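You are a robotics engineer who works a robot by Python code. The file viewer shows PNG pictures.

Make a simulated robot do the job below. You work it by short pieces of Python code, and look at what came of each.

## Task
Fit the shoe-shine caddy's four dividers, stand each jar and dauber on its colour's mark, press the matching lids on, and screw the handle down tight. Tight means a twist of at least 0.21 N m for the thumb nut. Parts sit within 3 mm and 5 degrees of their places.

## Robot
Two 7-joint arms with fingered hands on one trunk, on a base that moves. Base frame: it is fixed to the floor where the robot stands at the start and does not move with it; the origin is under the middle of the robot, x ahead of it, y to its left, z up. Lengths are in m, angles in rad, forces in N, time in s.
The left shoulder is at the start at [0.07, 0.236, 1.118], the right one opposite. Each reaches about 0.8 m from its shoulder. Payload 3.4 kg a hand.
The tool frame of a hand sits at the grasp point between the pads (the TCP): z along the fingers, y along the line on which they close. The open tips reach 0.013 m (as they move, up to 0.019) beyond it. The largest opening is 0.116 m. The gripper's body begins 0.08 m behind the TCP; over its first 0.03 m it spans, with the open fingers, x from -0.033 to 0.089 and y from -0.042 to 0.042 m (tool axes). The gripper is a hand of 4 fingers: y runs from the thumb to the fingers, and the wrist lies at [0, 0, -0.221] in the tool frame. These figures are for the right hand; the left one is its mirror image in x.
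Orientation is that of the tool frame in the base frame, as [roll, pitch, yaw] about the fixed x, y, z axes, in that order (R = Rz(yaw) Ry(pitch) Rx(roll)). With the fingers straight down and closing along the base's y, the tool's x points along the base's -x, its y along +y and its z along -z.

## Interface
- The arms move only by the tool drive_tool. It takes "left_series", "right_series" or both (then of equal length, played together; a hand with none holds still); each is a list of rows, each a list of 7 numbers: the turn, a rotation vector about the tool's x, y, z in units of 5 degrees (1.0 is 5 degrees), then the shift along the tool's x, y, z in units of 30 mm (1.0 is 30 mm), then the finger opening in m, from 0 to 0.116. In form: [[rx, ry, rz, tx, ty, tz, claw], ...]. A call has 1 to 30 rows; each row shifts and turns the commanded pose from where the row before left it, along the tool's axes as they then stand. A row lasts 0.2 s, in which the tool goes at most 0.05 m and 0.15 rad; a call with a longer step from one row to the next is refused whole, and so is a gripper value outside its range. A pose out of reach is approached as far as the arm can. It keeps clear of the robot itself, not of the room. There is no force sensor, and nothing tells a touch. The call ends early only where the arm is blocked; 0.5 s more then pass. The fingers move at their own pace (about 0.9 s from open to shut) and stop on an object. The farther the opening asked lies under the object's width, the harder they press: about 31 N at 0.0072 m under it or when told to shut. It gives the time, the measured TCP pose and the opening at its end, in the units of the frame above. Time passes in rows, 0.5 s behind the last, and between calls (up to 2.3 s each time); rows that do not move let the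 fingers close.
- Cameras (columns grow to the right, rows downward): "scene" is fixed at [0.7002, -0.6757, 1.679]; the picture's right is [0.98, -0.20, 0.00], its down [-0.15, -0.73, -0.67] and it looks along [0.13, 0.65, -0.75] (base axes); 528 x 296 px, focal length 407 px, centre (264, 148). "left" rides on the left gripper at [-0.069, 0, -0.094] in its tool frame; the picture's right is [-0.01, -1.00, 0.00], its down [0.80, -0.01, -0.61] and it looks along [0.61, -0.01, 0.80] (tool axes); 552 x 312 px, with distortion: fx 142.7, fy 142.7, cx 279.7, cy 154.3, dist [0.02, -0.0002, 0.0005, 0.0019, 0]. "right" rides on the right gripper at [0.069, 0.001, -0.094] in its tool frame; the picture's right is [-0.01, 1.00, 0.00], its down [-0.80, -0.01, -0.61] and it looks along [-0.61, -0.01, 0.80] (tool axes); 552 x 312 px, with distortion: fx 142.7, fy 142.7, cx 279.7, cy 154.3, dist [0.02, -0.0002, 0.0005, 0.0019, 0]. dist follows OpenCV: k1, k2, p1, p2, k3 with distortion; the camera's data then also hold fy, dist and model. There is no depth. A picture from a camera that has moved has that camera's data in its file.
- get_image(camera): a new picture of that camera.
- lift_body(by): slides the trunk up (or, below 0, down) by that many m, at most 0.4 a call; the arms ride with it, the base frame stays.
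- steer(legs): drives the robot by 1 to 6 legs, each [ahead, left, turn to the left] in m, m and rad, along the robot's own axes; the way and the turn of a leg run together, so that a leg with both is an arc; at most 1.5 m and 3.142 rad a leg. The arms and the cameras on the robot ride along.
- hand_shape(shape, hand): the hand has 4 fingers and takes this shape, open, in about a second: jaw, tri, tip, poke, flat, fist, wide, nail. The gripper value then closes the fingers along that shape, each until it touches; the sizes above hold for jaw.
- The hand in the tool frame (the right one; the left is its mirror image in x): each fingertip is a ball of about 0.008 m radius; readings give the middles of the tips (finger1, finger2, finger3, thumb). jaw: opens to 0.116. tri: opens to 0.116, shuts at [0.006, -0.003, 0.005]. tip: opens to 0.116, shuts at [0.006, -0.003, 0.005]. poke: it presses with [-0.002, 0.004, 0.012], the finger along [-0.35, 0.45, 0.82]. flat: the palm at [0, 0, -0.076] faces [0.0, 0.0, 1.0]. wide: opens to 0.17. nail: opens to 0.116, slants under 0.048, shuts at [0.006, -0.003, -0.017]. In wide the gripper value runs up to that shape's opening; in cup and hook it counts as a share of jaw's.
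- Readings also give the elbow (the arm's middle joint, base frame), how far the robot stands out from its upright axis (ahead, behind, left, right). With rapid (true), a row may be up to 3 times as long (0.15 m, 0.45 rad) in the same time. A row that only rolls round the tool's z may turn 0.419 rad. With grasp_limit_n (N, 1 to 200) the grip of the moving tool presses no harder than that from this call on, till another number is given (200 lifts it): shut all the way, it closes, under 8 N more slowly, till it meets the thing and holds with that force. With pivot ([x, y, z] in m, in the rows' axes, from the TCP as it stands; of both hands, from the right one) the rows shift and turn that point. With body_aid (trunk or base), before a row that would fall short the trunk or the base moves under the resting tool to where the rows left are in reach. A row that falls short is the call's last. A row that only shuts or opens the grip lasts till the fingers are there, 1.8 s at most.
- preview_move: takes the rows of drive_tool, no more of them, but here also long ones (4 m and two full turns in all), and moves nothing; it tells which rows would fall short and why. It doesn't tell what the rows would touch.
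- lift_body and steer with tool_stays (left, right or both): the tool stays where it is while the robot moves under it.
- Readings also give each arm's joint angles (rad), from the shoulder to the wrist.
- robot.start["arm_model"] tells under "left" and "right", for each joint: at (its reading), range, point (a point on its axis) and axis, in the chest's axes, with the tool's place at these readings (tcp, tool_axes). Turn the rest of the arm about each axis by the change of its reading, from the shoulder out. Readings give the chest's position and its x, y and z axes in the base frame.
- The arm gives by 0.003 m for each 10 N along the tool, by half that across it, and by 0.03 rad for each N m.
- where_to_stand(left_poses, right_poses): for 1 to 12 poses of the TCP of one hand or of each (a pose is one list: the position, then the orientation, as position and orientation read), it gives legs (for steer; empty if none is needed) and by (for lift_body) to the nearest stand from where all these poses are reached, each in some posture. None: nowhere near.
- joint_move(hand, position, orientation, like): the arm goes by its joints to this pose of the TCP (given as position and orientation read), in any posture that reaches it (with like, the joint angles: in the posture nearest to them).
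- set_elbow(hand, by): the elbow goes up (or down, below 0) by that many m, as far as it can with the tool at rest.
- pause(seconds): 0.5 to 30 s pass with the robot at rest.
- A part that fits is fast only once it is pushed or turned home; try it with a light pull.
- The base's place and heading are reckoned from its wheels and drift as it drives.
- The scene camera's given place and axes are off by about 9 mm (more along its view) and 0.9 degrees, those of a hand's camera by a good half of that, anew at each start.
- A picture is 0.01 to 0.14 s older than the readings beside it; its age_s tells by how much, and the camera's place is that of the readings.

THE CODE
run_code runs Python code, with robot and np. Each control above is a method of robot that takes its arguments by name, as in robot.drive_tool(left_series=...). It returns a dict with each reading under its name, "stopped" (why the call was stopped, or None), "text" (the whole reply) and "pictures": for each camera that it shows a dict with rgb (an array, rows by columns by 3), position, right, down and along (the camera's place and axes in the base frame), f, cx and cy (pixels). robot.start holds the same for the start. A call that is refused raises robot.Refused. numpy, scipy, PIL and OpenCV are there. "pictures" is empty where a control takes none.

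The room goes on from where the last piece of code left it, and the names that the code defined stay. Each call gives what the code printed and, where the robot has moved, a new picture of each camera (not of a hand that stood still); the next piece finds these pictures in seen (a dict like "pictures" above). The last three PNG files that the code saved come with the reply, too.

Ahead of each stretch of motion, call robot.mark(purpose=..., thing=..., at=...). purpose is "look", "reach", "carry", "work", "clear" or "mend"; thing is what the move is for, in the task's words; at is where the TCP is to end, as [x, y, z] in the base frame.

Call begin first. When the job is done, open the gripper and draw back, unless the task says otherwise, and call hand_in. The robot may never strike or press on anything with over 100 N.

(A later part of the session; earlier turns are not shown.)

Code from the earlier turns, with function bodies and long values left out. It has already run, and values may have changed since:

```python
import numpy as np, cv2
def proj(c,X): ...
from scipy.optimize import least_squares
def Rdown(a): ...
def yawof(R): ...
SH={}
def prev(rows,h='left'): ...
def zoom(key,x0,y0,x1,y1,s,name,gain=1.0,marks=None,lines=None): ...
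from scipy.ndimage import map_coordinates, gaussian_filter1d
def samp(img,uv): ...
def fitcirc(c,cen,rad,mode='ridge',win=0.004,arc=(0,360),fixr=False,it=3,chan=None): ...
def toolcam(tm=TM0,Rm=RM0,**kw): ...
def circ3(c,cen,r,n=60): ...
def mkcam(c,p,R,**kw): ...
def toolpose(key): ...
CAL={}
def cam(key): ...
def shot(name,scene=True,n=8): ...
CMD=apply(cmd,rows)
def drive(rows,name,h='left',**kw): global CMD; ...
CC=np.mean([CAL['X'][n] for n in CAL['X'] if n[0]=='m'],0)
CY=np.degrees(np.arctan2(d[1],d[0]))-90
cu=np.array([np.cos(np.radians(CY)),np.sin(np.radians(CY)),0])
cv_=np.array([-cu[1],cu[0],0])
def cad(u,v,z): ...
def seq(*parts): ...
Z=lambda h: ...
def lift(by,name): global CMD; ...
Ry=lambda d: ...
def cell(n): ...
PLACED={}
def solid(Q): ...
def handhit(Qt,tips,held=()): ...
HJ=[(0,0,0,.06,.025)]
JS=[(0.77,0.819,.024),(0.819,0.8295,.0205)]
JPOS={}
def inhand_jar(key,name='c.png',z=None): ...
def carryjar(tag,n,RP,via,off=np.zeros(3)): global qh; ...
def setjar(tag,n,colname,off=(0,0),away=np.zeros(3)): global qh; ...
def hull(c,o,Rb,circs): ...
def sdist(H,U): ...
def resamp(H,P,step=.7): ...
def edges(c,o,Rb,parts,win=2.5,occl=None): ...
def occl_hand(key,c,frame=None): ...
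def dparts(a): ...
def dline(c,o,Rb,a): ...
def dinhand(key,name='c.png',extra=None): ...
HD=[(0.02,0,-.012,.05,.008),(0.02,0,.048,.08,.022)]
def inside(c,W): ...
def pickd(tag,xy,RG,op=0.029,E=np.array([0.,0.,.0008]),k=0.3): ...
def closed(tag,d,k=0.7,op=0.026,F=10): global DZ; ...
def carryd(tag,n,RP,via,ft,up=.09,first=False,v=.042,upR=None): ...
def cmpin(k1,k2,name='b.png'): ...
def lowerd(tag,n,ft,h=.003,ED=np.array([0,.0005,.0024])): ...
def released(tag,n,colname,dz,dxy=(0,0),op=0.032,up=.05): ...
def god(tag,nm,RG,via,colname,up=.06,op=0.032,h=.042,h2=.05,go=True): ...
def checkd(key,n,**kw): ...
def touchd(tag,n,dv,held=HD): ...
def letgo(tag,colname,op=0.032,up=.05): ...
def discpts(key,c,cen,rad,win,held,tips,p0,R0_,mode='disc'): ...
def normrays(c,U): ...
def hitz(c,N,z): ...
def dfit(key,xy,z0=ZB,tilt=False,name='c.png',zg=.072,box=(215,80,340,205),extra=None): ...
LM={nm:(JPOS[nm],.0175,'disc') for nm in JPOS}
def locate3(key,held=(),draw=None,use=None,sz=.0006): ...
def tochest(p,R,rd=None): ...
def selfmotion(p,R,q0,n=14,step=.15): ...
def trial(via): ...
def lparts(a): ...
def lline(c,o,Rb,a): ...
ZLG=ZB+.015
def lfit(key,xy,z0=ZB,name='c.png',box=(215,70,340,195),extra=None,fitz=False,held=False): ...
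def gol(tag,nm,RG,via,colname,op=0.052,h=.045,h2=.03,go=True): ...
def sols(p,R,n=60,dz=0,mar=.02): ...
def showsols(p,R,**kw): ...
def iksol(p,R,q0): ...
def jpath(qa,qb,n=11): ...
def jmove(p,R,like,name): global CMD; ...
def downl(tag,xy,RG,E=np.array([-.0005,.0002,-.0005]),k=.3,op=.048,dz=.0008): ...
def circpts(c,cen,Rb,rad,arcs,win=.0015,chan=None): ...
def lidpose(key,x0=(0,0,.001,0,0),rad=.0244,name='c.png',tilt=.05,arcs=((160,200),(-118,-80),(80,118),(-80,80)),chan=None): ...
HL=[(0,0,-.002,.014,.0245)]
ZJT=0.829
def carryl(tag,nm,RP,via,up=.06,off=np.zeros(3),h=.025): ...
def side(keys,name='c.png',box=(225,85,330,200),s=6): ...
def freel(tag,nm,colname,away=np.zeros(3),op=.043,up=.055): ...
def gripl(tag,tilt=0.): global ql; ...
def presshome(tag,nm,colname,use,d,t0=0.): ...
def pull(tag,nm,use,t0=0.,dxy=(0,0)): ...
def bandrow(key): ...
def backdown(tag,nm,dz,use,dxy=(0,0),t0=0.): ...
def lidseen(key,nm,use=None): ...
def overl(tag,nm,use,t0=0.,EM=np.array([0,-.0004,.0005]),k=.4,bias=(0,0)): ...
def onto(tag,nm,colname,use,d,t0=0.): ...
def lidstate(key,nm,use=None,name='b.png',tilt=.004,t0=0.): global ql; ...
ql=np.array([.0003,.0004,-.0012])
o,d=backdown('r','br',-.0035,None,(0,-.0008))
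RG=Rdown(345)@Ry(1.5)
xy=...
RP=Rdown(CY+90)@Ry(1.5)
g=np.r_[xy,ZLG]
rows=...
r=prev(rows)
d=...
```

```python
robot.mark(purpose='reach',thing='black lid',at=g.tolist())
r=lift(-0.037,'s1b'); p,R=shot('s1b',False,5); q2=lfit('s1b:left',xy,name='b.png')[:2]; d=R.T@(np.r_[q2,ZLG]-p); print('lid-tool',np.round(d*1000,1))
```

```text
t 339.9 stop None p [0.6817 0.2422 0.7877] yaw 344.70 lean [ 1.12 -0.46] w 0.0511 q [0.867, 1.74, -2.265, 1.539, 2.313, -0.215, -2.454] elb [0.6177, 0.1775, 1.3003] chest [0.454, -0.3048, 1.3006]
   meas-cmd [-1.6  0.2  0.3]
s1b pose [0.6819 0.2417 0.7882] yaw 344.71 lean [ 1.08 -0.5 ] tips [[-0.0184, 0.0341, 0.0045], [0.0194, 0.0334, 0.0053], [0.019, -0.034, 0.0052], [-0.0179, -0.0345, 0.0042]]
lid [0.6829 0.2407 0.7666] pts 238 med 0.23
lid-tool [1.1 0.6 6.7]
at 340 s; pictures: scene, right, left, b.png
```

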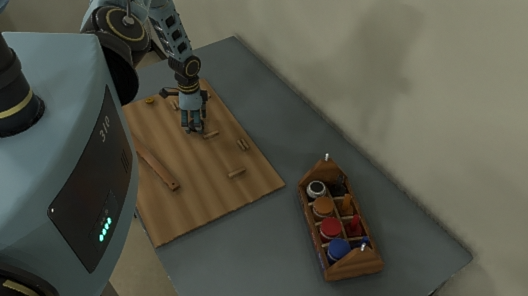

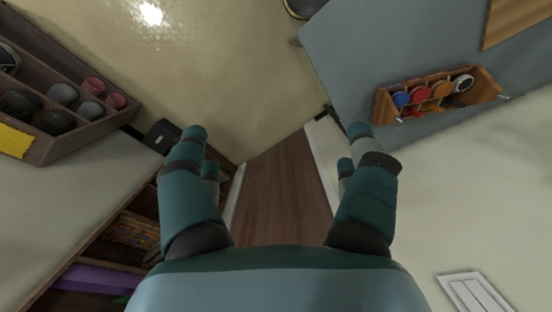

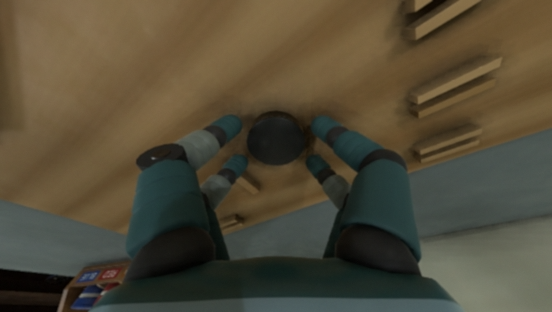

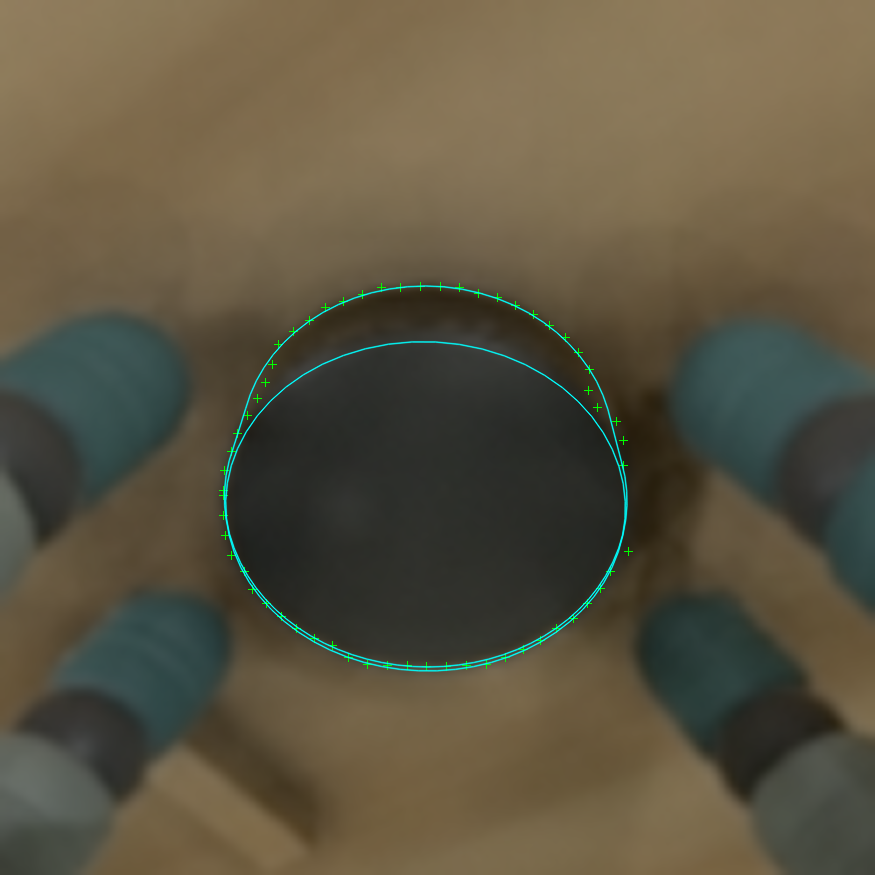

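```python
G=(np.r_[q2,ZLG+.0002]-np.array([-.001,0,.0003]),RG@R.T@CMD[1]); rows=seq(([G],.048,dict(v=.005,ease=False)))
r=drive(rows,'s2'); p,R=shot('s2',False,5); q2=lfit('s2:left',q2,name='b.png')[:2]; d=R.T@(np.r_[q2,ZLG]-p); print('lid-tool',np.round(d*1000,1))
if np.linalg.norm(d[:2])<.0025 and abs(d[2])<.002: xl=gripl('s',1.5)
```

```text
t 340.9 stop None p [0.6839 0.2402 0.781 ] yaw 345.22 lean [ 1.6  -0.21] w 0.0475 q [0.881, 1.717, -2.293, 1.532, 2.339, -0.188, -2.459] elb [0.6187, 0.1811, 1.2968] chest [0.4538, -0.305, 1.3009]
   meas-cmd [ 0.  -0.5 -0.5] [-0.04 -0.09  0.13]
s2 pose [0.684  0.2405 0.7825] yaw 345.15 lean [ 1.59 -0.21] tips [[-0.0191, 0.0319, 0.0051], [0.0186, 0.0311, 0.0044], [0.0189, -0.0323, 0.004], [-0.0176, -0.0311, 0.0053]]
lid [0.6839 0.2419 0.7666] pts 227 med 0.18
lid-tool [-0.5 -1.3  0.9]
t 342.1 stop None p [0.6837 0.2403 0.7807] yaw 345.10 lean [ 1.6  -0.21] w 0.0306 q [0.883, 1.716, -2.295, 1.529, 2.342, -0.188, -2.461] elb [0.6187, 0.1811, 1.2968] chest [0.4538, -0.305, 1.3008]
   meas-cmd [-0.2 -0.4 -0.8] [-0.04 -0.09  0.01]
s3 pose [0.6839 0.2407 0.7821] yaw 345.09 lean [ 1.55 -0.21] tips [[-0.0183, 0.0236, 0.0038], [0.0189, 0.0213, 0.0034], [0.0185, -0.0201, 0.0041], [-0.0194, -0.0212, 0.0036]]
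s3:left lid top in tool [-0.5  0.3 -0.8] tilt [1.4 0. ] pts 94 med 0.12
at 342 s; pictures: scene, left, b.png, c.png
```

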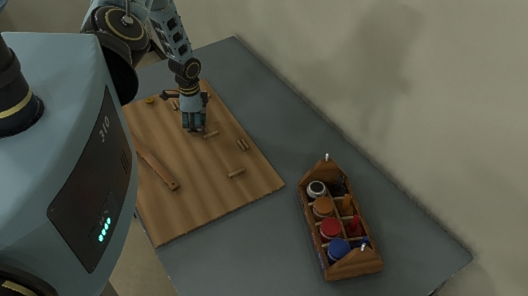

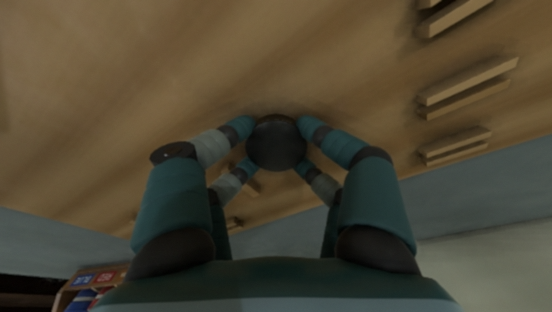

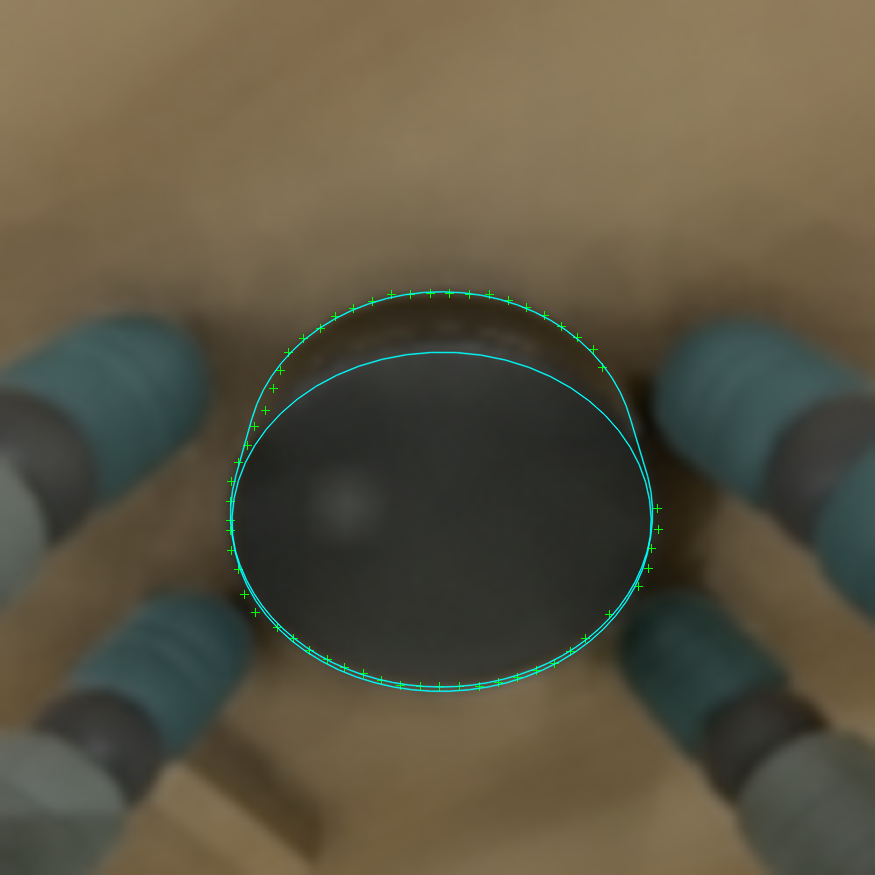

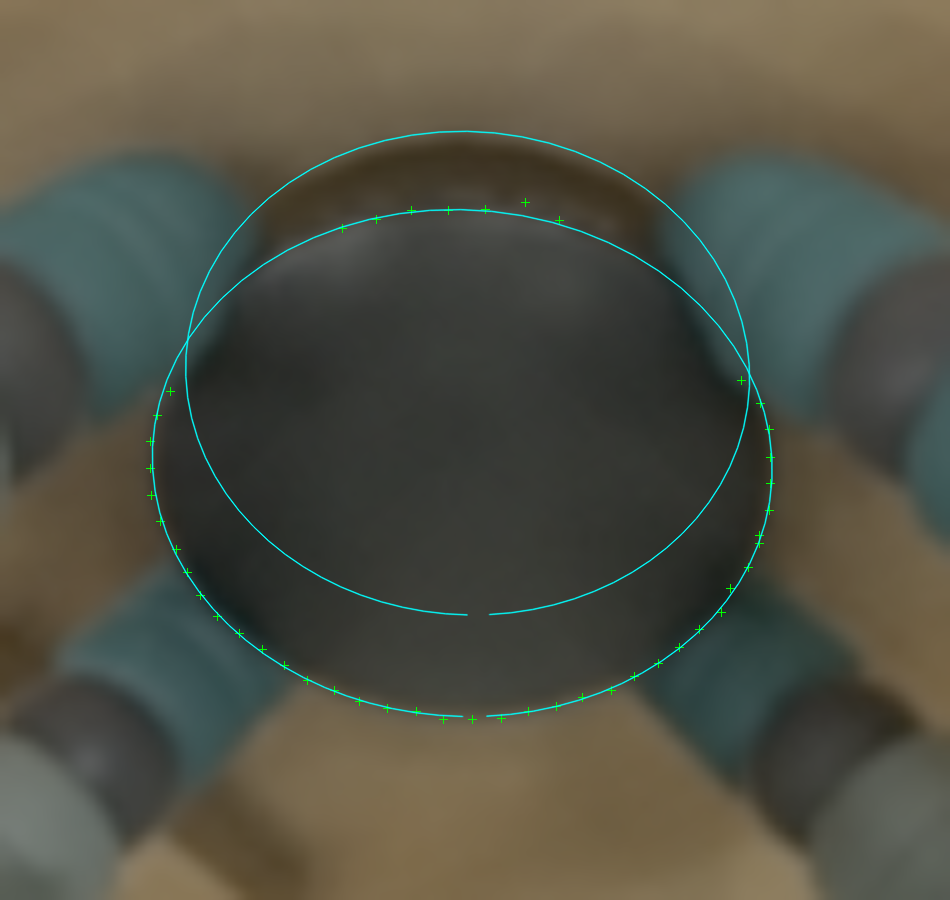

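```python
robot.mark(purpose='carry',thing='black lid',at=np.r_[JPOS['blk'][:2],.828].tolist())
RP=Rdown(CY+90)@Ry(1.2)
if carryl('s','blk',RP,[(np.array([0.80,0.05,0.885]),Rdown(35)@Ry(1.3)),(np.array([0.885,-0.11,0.917]),Rdown(80)@Ry(1.2))],off=-.002*cv_,h=.03):
    LM.pop('blk'); p,R=locate3('s4:left',HL,'a.png',sz=.0004); xl=lidpose('s4:left',np.r_[ql,0,-.01],name='b.png',tilt=.02); print((p-CMD[0])*1000,'lid-jar',np.round((p+R@xl[:3]-np.r_[JPOS['blk'][:2],ZJT])*1000,1))
    c=cam('s4:left'); zoom('s4:left',245,90,310,130,11,'c.png',1.6,lines=[circ3(c,JPOS['blk'],.0175),circ3(c,np.r_[JPOS['blk'][:2],.8135],.024)])
```

```text
20
preview: every row is in reach
left fingertips at the last pose, as now bent (base frame): [[0.987, -0.119, 0.865], [0.985, -0.081, 0.866], [0.944, -0.081, 0.866], [0.943, -0.119, 0.865]]
t 346.8 stop None p [ 0.9653 -0.0993  0.8678] yaw 89.55 lean [-0.03  1.09] w 0.0298 q [0.74, 1.021, -1.15, 1.63, 1.122, -1.302, 0.822] elb [0.751, 0.0891, 1.1876] chest [0.4547, -0.3052, 1.3012]
   meas-cmd [ 1.1  1.  -1.4] [-0.11  0.03 -0.2 ]
s4 pose [ 0.9658 -0.0991  0.8689] yaw 89.54 lean [-0.02  1.15] tips [[-0.0191, 0.021, 0.0034], [0.0186, 0.0196, 0.0032], [0.0188, -0.0185, 0.0026], [-0.0203, -0.0199, 0.0028]]
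locate3 [-0.58 -0.75  0.91] [-0.04 -0.   -0.  ] {'lbr': 90} med 0.21
s4:left lid top in tool [-0.8 -0.1 -3.3] tilt [0.1 0.7] pts 94 med 0.2
[0.9876 0.437  0.6016] lid-jar [ 0.6 -2.  44.1]
at 347 s; pictures: scene, left, a.png, b.png, c.png
```

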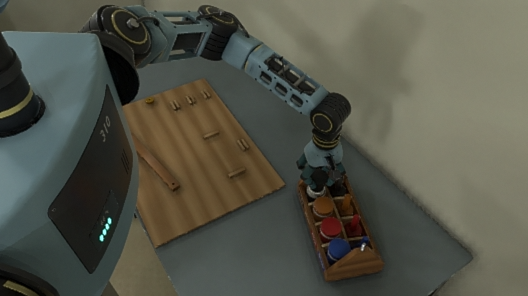

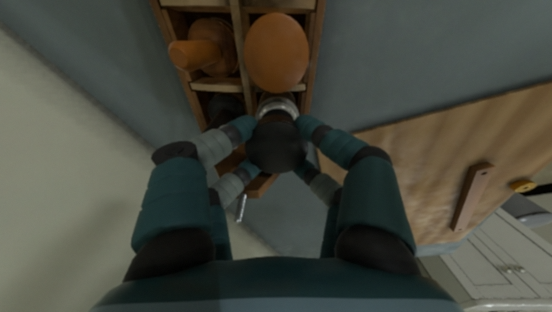

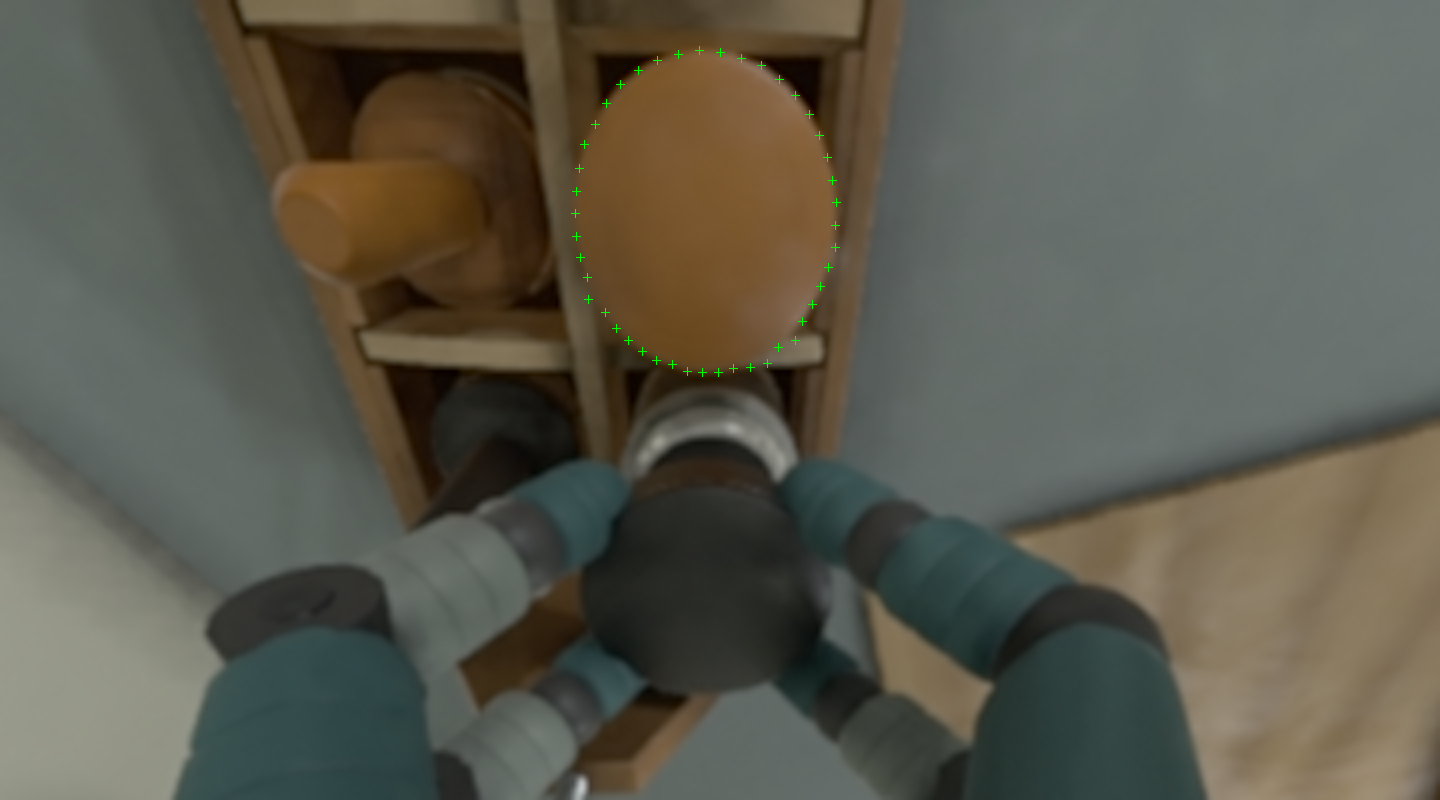

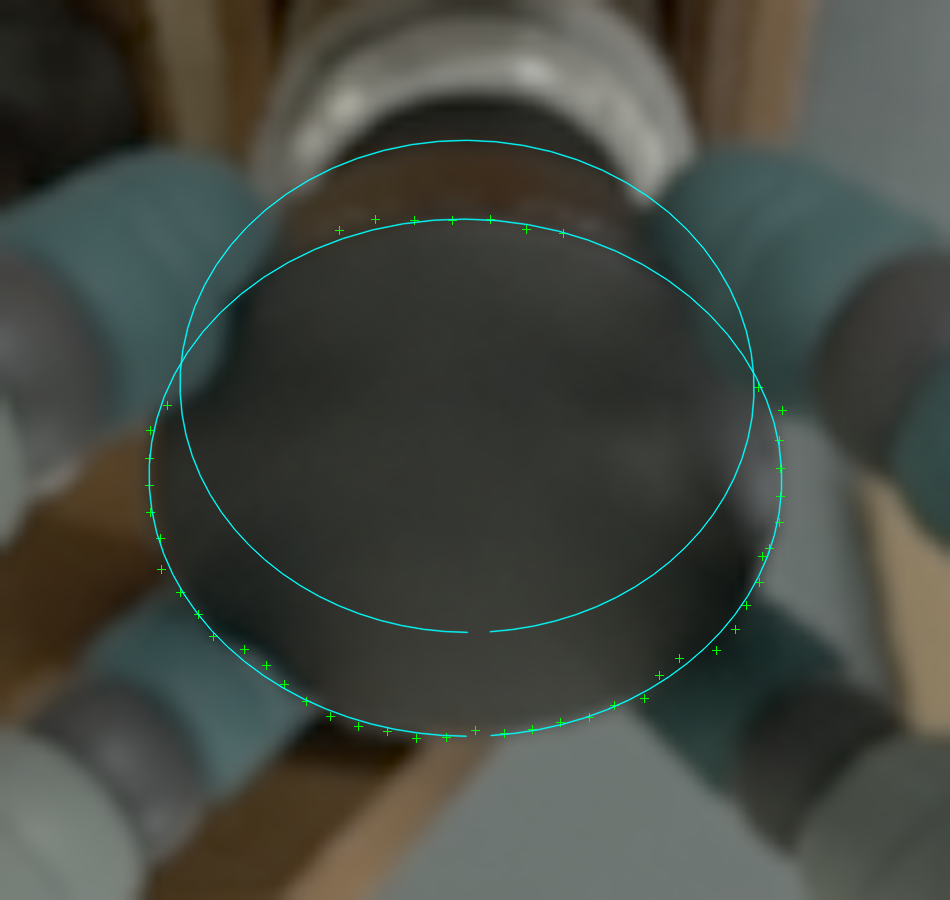

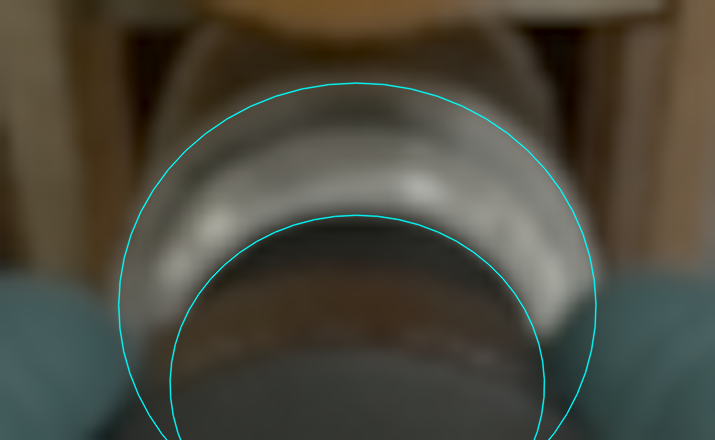

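```python
ql=xl[:3]; JPOS['blk']=np.array([.9645,-.0992,.8283]); LM['lbr']=(LM['lbr'][0],.0245,'edge')
p,R,d=overl('s','blk',['lbr'],t0=0.,EM=np.array([0,0,.0003]))
```

```text
t 348.4 stop None p [ 0.9643 -0.0984  0.8394] yaw 89.55 lean [-0.03  1.09] w 0.03 q [0.705, 0.977, -1.168, 1.553, 1.093, -1.243, 0.803] elb [0.7496, 0.0845, 1.1723] chest [0.4546, -0.3051, 1.3012]
   meas-cmd [0.1 0.1 0.1] [-0.11  0.03 -0.2 ]
s5 pose [ 0.9647 -0.0976  0.8396] yaw 89.54 lean [-0.01  1.1 ] tips [[-0.0191, 0.021, 0.0034], [0.0186, 0.0196, 0.0032], [0.0188, -0.0185, 0.0026], [-0.0186, -0.0217, 0.003]]
locate3 [-0.09 -0.61  0.38] [-0.02 -0.   -0.  ] {'lbr': 76} med 0.15
s5:left lid top in tool [-1.8 -0.7 -5. ] tilt [0.2 0.1] pts 75 med 0.24
tool-cmd [0.4 0.3 0.7] lid top - jar top [-0.6 -0.8 15.9]
at 348 s; pictures: scene, left, b.png, c.png
```

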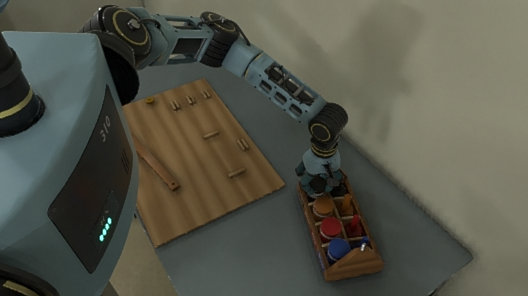

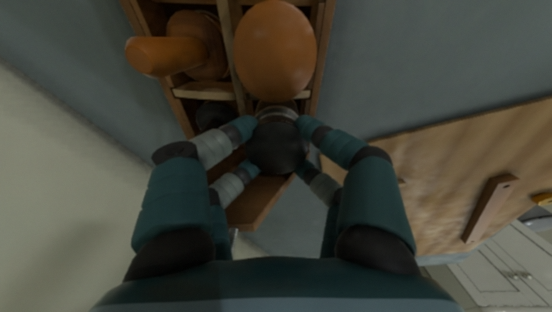

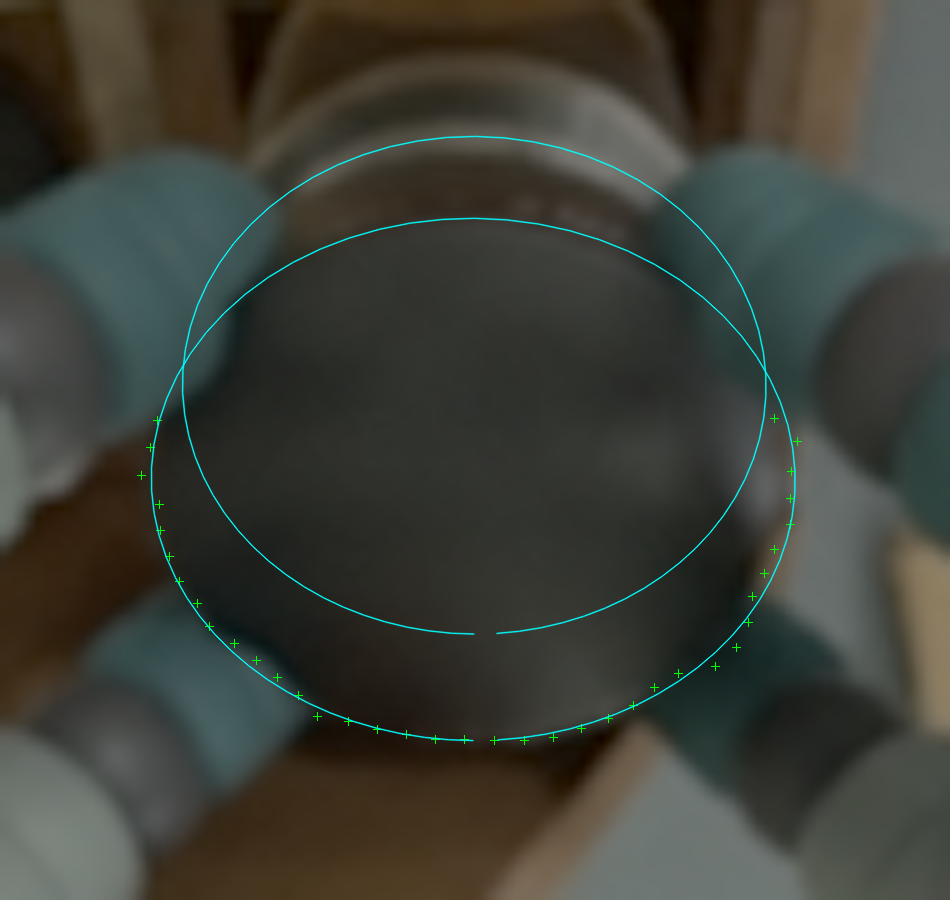

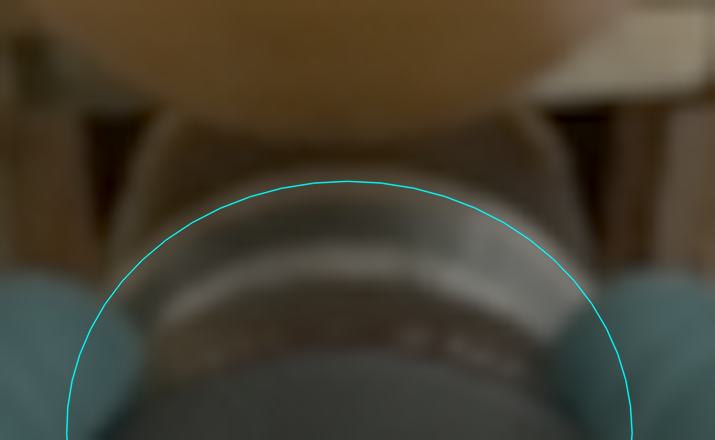

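```python
ql=np.array([-.0009,-.0002,-.0034]); lidstate_fit=lidstate
def lidstate(key,nm,use=None,name='b.png',tilt=.004,t0=0.):
    p,R=locate3(key,HL,use=use,sz=.0004); d=p+R@ql-np.r_[JPOS[nm][:2],ZJT]
    c=toolcam(CAL['tm'],CAL['Rm']); zoom(key,230,100,325,190,10,name,1.9,lines=[circ3(c,ql,.0244)])
    print('tool-cmd',np.round((p-CMD[0])*1000,1),'lid top - jar top',np.round(d*1000,1)); return p,R,d
p,R,d=lidstate('s5:left','blk',['lbr']); d[1]+=.0003
p,R,d=onto('s','blk','black',['lbr'],d)
```

```text
locate3 [-0.09 -0.61  0.38] [-0.02 -0.   -0.  ] {'lbr': 76} med 0.15
tool-cmd [0.4 0.3 0.7] lid top - jar top [-0.1  0.  14.3]
t 350.6 stop None p [ 0.9651 -0.0974  0.8311] yaw 89.55 lean [-0.03  1.09] w 0.03 q [0.696, 0.962, -1.171, 1.529, 1.086, -1.227, 0.796] elb [0.7497, 0.0827, 1.1735] chest [0.4546, -0.3052, 1.3012]
   meas-cmd [0.8 1.3 0.2] [-0.11  0.03 -0.2 ]
s6 pose [ 0.9654 -0.0974  0.8318] yaw 89.58 lean [0.01 1.1 ] tips [[-0.0191, 0.021, 0.0034], [0.0186, 0.0196, 0.0032], [0.0188, -0.0185, 0.0026], [-0.0186, -0.0217, 0.003]]
locate3 [-1.01 -1.    0.16] [-0.01  0.   -0.01] {'lbr': 74} med 0.11
tool-cmd [0.2 0.3 1. ] lid top - jar top [-0.3 -0.1  6.3]
t 352.4 stop None p [ 0.9646 -0.0975  0.8248] yaw 89.44 lean [0.33 0.8 ] w 0.0301 q [0.689, 0.946, -1.171, 1.497, 1.082, -1.208, 0.78] elb [0.7481, 0.0779, 1.1683] chest [0.4525, -0.3046, 1.3012]
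   meas-cmd [0.2 1.1 6.4] [-0.4  -0.32 -0.32]
s9 pose [ 0.9642 -0.0974  0.8254] yaw 89.46 lean [0.28 0.78] tips [[-0.0191, 0.021, 0.0034], [0.0186, 0.0196, 0.0032], [0.0188, -0.0185, 0.0026], [-0.0188, -0.0199, 0.0027]]
locate3 [ 0.53 -1.32  0.21] [-0.01 -0.    0.  ] {'lbr': 74} med 0.08
tool-cmd [ 0.3 -0.1  7.2] lid top - jar top [ 0.  -0.4  0. ]
t 353.9 stop None p [ 0.9638 -0.0981  0.831 ] yaw 89.55 lean [-0.03  1.09] w 0.0297 q [0.691, 0.963, -1.166, 1.532, 1.082, -1.229, 0.798] elb [0.7472, 0.0804, 1.1714] chest [0.456, -0.3049, 1.3007]
   meas-cmd [-0.6  0.5 -0.4] [-0.11  0.03 -0.2 ]
s10 pose [ 0.9644 -0.0973  0.8313] yaw 89.52 lean [-0.01  1.11] tips [[-0.0191, 0.021, 0.0034], [0.0186, 0.0196, 0.0032], [0.0188, -0.0185, 0.0026], [-0.0187, -0.0207, 0.0028]]
locate3 [-0.7  -1.23  0.25] [-0.01  0.   -0.01] {'lbr': 74} med 0.1
tool-cmd [-0.7  0.1  0.2] lid top - jar top [-1.  -0.3  6. ]
s6 band rows (np.float64(109.0), np.float64(111.7)) if jar stands: 110.47
s9 band rows (np.float64(113.1), np.float64(115.2)) if jar stands: 114.11
s10 band rows (np.float64(112.1), np.float64(115.1)) if jar stands: 110.85
at 354 s; pictures: scene, left, b.png, c.png
```

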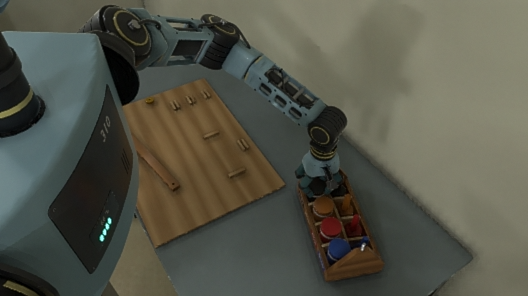

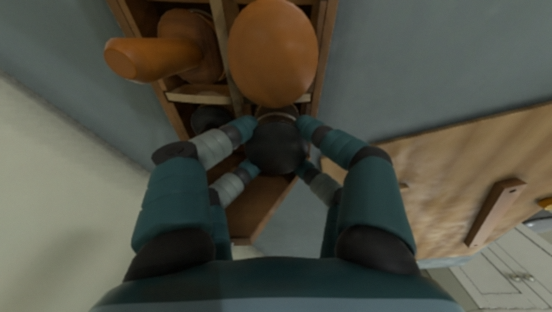

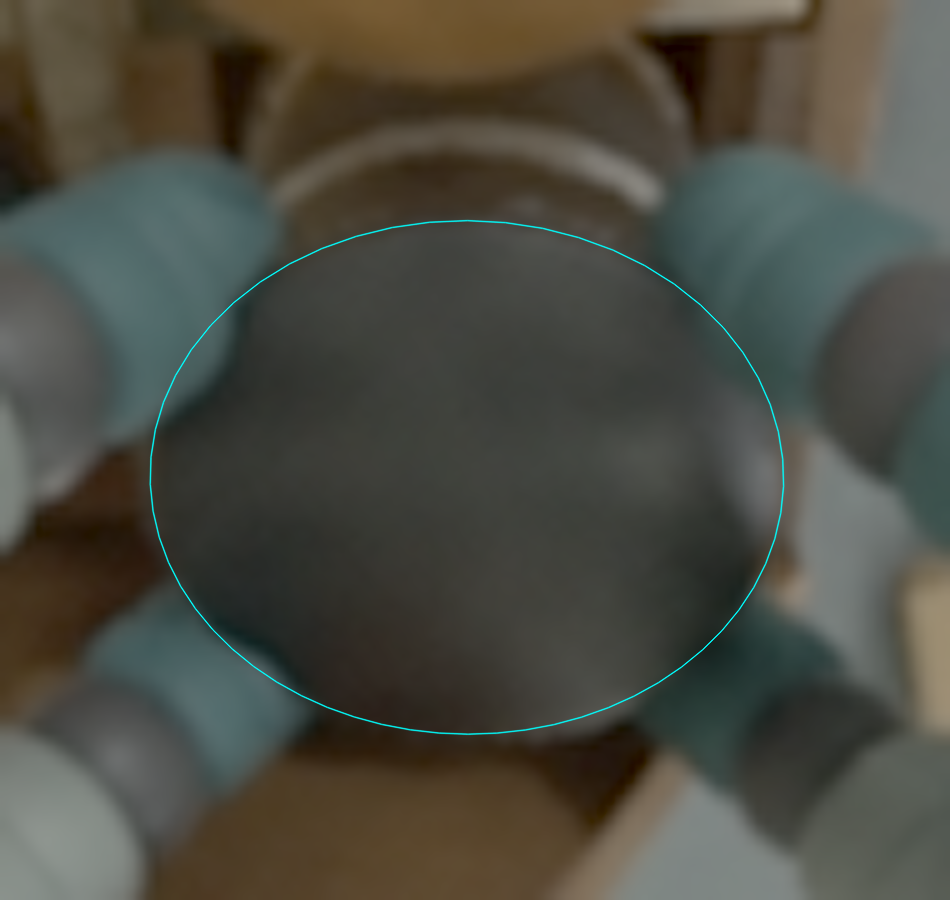

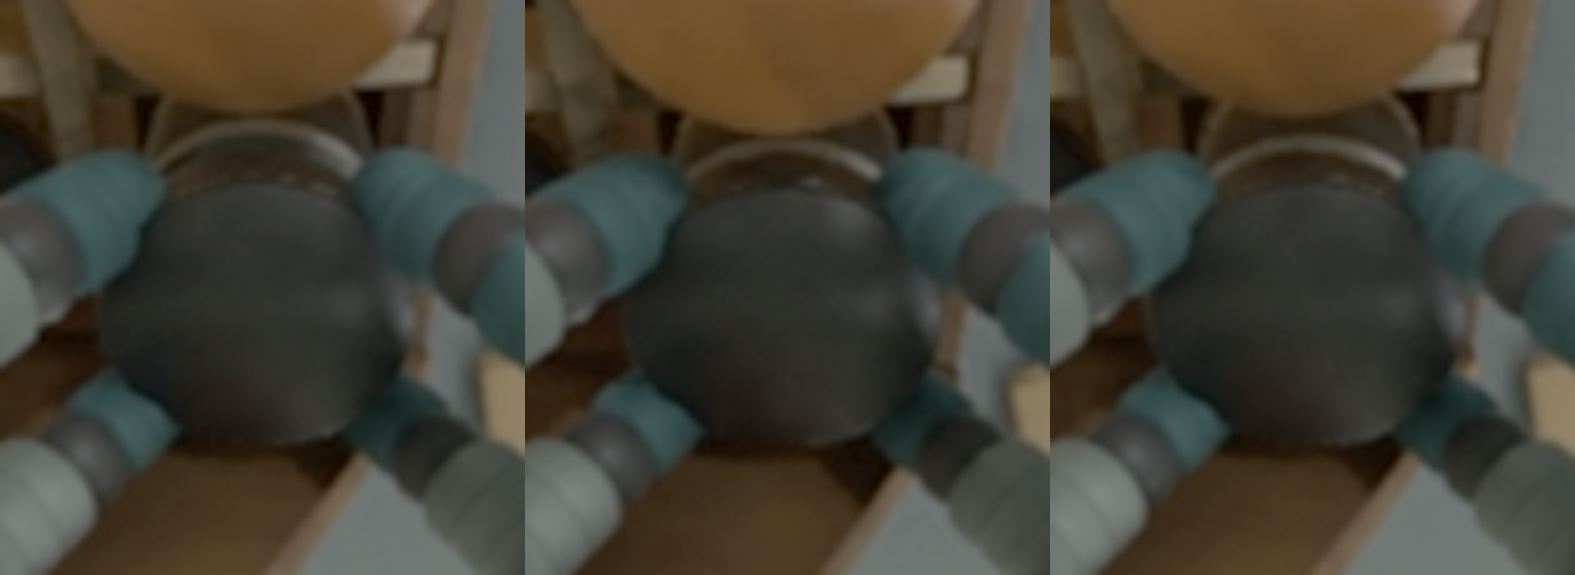

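```python
o,d=backdown('s','blk',-.0055,['lbr'],(.0006,.0004))
if np.linalg.norm(o)<.0019 and d[2]<.0025:
    freel('s','blk','black',away=-.003*cv_); lidseen('s12:left','blk',['lbr'])
```

```text
t 354.9 stop None p [ 0.9628 -0.0966  0.827 ] yaw 89.55 lean [0.1  1.09] w 0.0297 q [0.688, 0.953, -1.168, 1.517, 1.077, -1.218, 0.792] elb [0.7463, 0.0793, 1.1704] chest [0.4557, -0.3048, 1.3007]
   meas-cmd [-2.2  1.6  1.1] [-0.11 -0.09 -0.2 ]
s11 pose [ 0.9635 -0.097   0.8273] yaw 89.52 lean [0.07 1.1 ] tips [[-0.0191, 0.021, 0.0034], [0.0186, 0.0196, 0.0032], [0.0188, -0.0185, 0.0026], [-0.0187, -0.0207, 0.0028]]
locate3 [ 0.45 -1.19 -0.15] [0.01 0.   0.  ] {'lbr': 72} med 0.1
tool-cmd [-1.1  0.   1.2] lid top - jar top [-0.8  0.1  1.5]
off mark [-1.  -1.1]
t 357.1 stop None p [ 0.9629 -0.1007  0.8791] yaw 89.55 lean [0.1  1.09] w 0.0433 q [0.733, 1.033, -1.119, 1.663, 1.122, -1.332, 0.831] elb [0.7469, 0.0955, 1.1908] chest [0.4556, -0.3048, 1.3007]
   meas-cmd [-2.1  0.5 -1.8] [-0.11 -0.09 -0.2 ]
s12 pose [ 0.9639 -0.0998  0.8796] yaw 89.50 lean [0.1  1.08] tips [[-0.0196, 0.0298, 0.0055], [0.0185, 0.0296, 0.0052], [0.0194, -0.0295, 0.0056], [-0.0174, -0.0298, 0.0045]]
locate3 [ 0.22 -0.85  0.28] [-0.01 -0.    0.  ] {'lbr': 89} med 0.14
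blk lid at [ 0.9632 -0.0994  0.8305] 0.0245 0.00055 32 off mark [-1.6 -1.3]
at 357 s; pictures: scene, left, b.png, c.png
```

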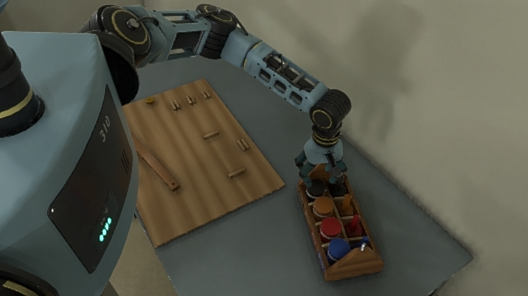

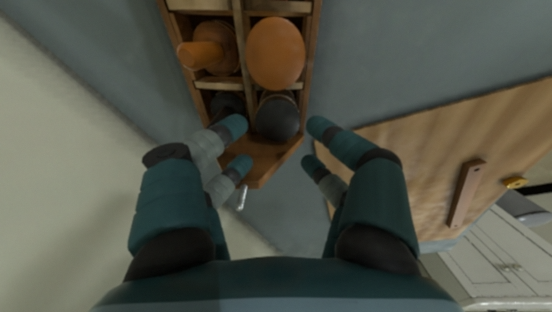

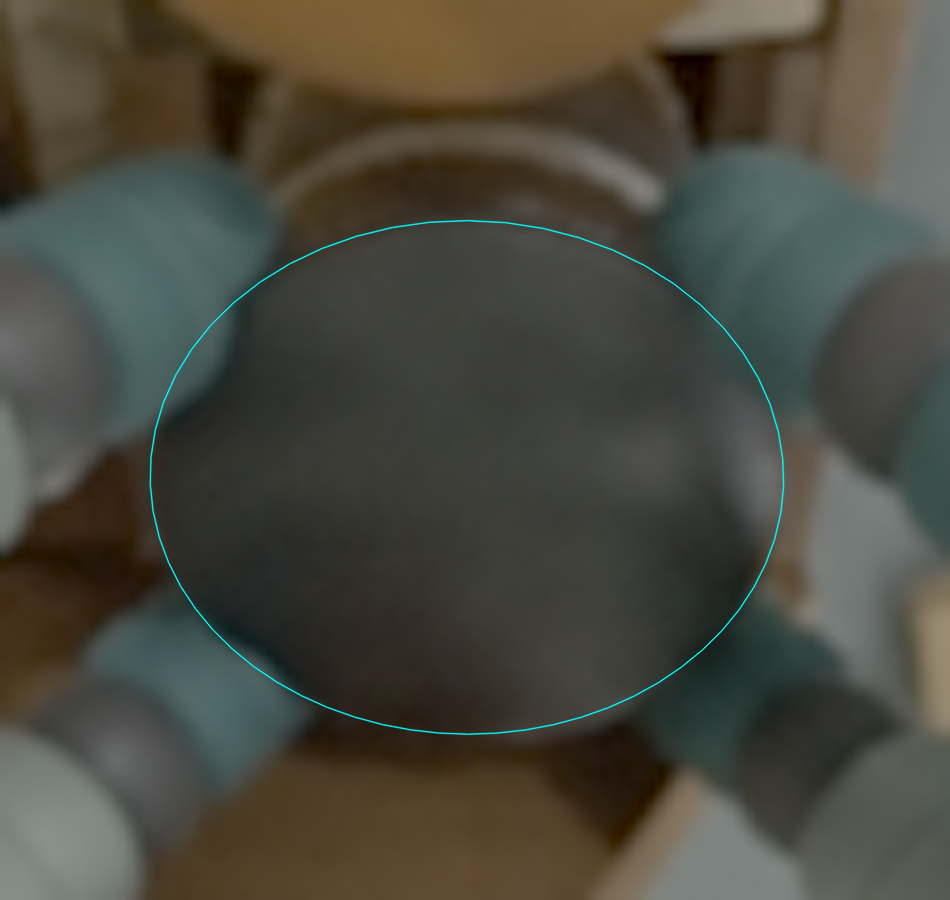

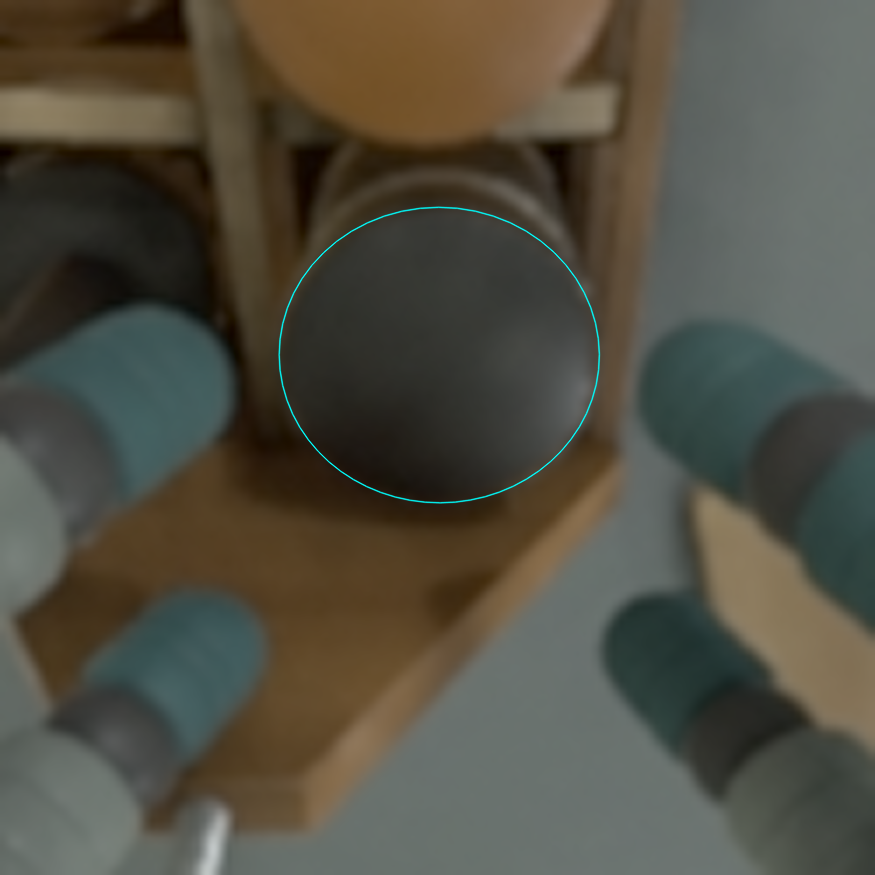

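```python
def ztop_s(u): return .8105-.009*(abs(u)/.059)**1.8
def ztop_l(v): return .8105-.009*(abs(v)/.119)**1.8
SAMP=[('s',u,v,ztop_s(u)) for v in(-.0597,0,.0597) for u in(-.048,-.042,-.036,-.012,.012,.018,.024,.03,.036,.042,.048)]+[('l',0,v,ztop_l(v)) for v in np.r_[np.arange(-.108,.11,.006)] if min(abs(abs(v)-.0597),abs(v))>.007]
def divpts(key,c,held):
    p0,R0_=CAL['tp'].get(key,toolpose(key)); tips=SH[key]['read']['left_fingertips']; out=[]; tt=np.linspace(0.02,.9,120)[:,None]
    for i,(k,u,v,z) in enumerate(SAMP):
        P=cad(u,v,z); n=cv_ if k=='s' else cu; ok=True
        for s in(-.005,.005):
            S=P+n*s+(c['position']-P-n*s)*tt; q=S-CC; hi=S[:,2]>z+.003
            if (solid(np.stack([q@cu,q@cv_,S[:,2]],-1))&hi).any() or handhit((S-p0)@R0_,tips,held).any(): ok=False
        d=P-c['position']; uv=proj(c,P)[0]
        if not ok or not(8<uv[0]<544 and 8<uv[1]<240) or np.linalg.norm(d)>.2: continue
        t=np.linspace(-.0055,.0055,56); G=proj(c,P+t[:,None]*n); g=gaussian_filter1d(samp(c['rgb'],G).sum(1),2,order=1,mode='nearest')
        side_=np.sign(d@n)   # the far edge of the top face is a clean outline
        j=(np.argmin(g[30:-1])+30) if side_>0 else (np.argmax(g[1:26])+1)
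        if abs(g[j])<2: continue
        off=.5*(g[j-1]-g[j+1])/(g[j-1]-2*g[j]+g[j+1]); out.append((i,side_,t[j]+off*(t[1]-t[0]),(d@n)/(-d[2])))
    return out
PL0=dict(PLACED); REF={}
order={'h4':['jblk','jbr'],'h5':['jblk','jbr'],'h7':['jblk','jbr','jred'],'i4':['jblk','jbr','jred'],'i7':['jblk','jbr','jred','jblu'],'f7':['jblk'],'g7':['jblk','jbr']}
for k in('j4','j5','j7','k4','k5','k7','l4','l5','l7','m7'): order[k]=['jblk','jbr','jred','jblu']
rowsA=[]
for k,pl in order.items():
    PLACED.clear(); PLACED.update({n:JS for n in pl})
    for o in divpts(k+':left',cam(k+':left'),HJ if k in('h4','h5','i4') else HD): rowsA.append(o)
PLACED.clear(); PLACED.update(PL0); A=np.array(rowsA); print(len(A))
def design(A):
    M=np.zeros((len(A),9))
    for r_,(i,sd,t,sl) in enumerate(A):
        k,u,v,z=SAMP[int(i)]
        if k=='s': M[r_,int(round(v/.0597))+1]=1; M[r_,3]=u; M[r_,6]=sl
        else: M[r_,4]=1; M[r_,5]=v; M[r_,7]=sl
        M[r_,8]=sd
    return M
M=design(A); o=least_squares(lambda x:(M@x-A[:,2])*1000,np.zeros(9),loss='cauchy',f_scale=.2,x_scale=1e-3); DM=o.x; print(np.round(DM*1000,2),np.median(np.abs(o.fun)))
def divoff(key,held=()):
    A=np.array(divpts(key,cam(key),held)); res=A[:,2]-design(A)@DM; s=np.array([SAMP[int(i)][0]=='s' for i in A[:,0]]); near=np.abs(A[:,3])<.6
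    du=np.median(res[~s&near]) if (~s&near).any() else np.nan; dv=np.median(res[s&near]) if (s&near).any() else np.nan
    return np.array([du,dv]),((~s&near).sum(),(s&near).sum())
for k in('n7','o7','p4','p12','q4','q12','r4','r12','s4','s12'):
    dd,nn=divoff(k+':left',HL if k[-1]=='4' else ()); print(k,'dividers appear shifted by',np.round(dd*1000,2),nn)
```

```text
337
[-0.17 -0.22 -0.08 -0.84  0.22 -1.65 -1.32  7.43  3.17] 0.11714355362616542
n7 dividers appear shifted by [ 0.2  -0.31] (np.int64(6), np.int64(16))
o7 dividers appear shifted by [ 0.15 -0.23] (np.int64(6), np.int64(16))
p4 dividers appear shifted by [-0.27 -0.39] (np.int64(2), np.int64(7))
p12 dividers appear shifted by [-0.23 -0.23] (np.int64(3), np.int64(7))
q4 dividers appear shifted by [-0.64 -0.78] (np.int64(2), np.int64(7))
q12 dividers appear shifted by [-0.42 -0.39] (np.int64(3), np.int64(11))
r4 dividers appear shifted by [-0.45 -0.52] (np.int64(2), np.int64(7))
r12 dividers appear shifted by [-0.5  -0.18] (np.int64(3), np.int64(7))
s4 dividers appear shifted by [-0.88 -1.06] (np.int64(3), np.int64(7))
s12 dividers appear shifted by [-0.51 -1.22] (np.int64(3), np.int64(8))
at 357 s; pictures: none, as the robot has not moved
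```

```python
def relocate(key,held=()):
    p,R=toolpose(key); sh=np.zeros(3)
    for it in range(3):
        CAL['tp'][key]=(p+sh,R); CAL['cams'][key]=mkcam(SH[key],p+sh+R@CAL['tm'],R@CAL['Rm']); dd,nn=divoff(key,held); sh=sh-np.nan_to_num(dd[0])*cu-np.nan_to_num(dd[1])*cv_
    CAL['tp'][key]=(p+sh,R); CAL['cams'][key]=mkcam(SH[key],p+sh+R@CAL['tm'],R@CAL['Rm']); return sh,nn
PLACED['jbr']=PLACED['jblk']=PLACED['jred']=PLACED['jblu']=[(0.77,0.8305,0.0235)]
for k,nm,top in(('q4','red',1),('q5','red',1),('q12','red',1),('p12','red',0),('r12','red',0),('r12','br',0),('s4','br',1),('s5','br',1),('s12','br',1),('s10','br',1),('q12','blu',0),('r12','blu',0),('s12','blk',0)):
    key=k+':left'; sh,nn=relocate(key,HL if not k.endswith('12') else ()); yw=yawof(CAL['tp'][key][1])
    q,rr,e,kk=fitcirc(cam(key),np.r_[JPOS[nm][:2],.8305],.0245,'edge',win=.0025,arc=(0,360) if top else (yw-110,yw+110),fixr=not top)
    print(k,nm,'shift',np.round(sh[:2]*1000,1),[int(a) for a in nn],'off mark',np.round((q-cell('j'+nm))[:2]*1000,1),'r',round(rr*1000,1),round(e*1000,2))
c=cam('s12:left'); L=[circ3(c,np.r_[cell('jbr')[:2],.8305],.0245)]
for v in(0,.0597):
    for s in(-.003,.003): L.append(proj(c,[cad(u,v+s-.0002,ztop_s(u)) for u in np.linspace(-.059,.059,20)]))
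for s in(-.003,.003): L.append(proj(c,[cad(s+.0002,v,ztop_l(v)) for v in np.linspace(-.01,.11,20)]))
zoom('s12:left',180,0,340,130,8,'a.png',1.5,lines=L);
```

```text
q4 red shift [ 0.8 -0.1] [2, 15] off mark [1.6 1.2] r 24.4 0.14
q5 red shift [ 0.9 -0.4] [1, 7] off mark [1.4 0.5] r 24.4 0.12
q12 red shift [ 0.9 -0.3] [4, 16] off mark [1.1 1.2] r 24.4 0.13
p12 red shift [1.1 0.3] [4, 9] off mark [0.5 0.3] r 24.5 0.34
r12 red shift [ 0.3 -0.4] [4, 8] off mark [0.9 0.6] r 24.5 0.33
r12 br shift [ 0.3 -0.4] [4, 8] off mark [1.2 1.8] r 24.5 0.16
s4 br shift [0.3 0.5] [3, 7] off mark [1.4 2.5] r 24.4 0.12
s5 br shift [0.9 1. ] [1, 7] off mark [1.4 2.9] r 24.3 0.14
s12 br shift [0.9 0.4] [3, 7] off mark [1.1 2.5] r 24.4 0.13
s10 br shift [0.7 0.2] [1, 7] off mark [1.8 2.8] r 24.4 0.12
q12 blu shift [ 0.9 -0.3] [4, 16] off mark [1.7 2.3] r 24.5 0.17
r12 blu shift [ 0.3 -0.4] [4, 8] off mark [1.7 1.2] r 24.5 0.47
s12 blk shift [0.9 0.4] [3, 7] off mark [-1.  -0.3] r 24.5 0.5
at 357 s; pictures: a.png
```

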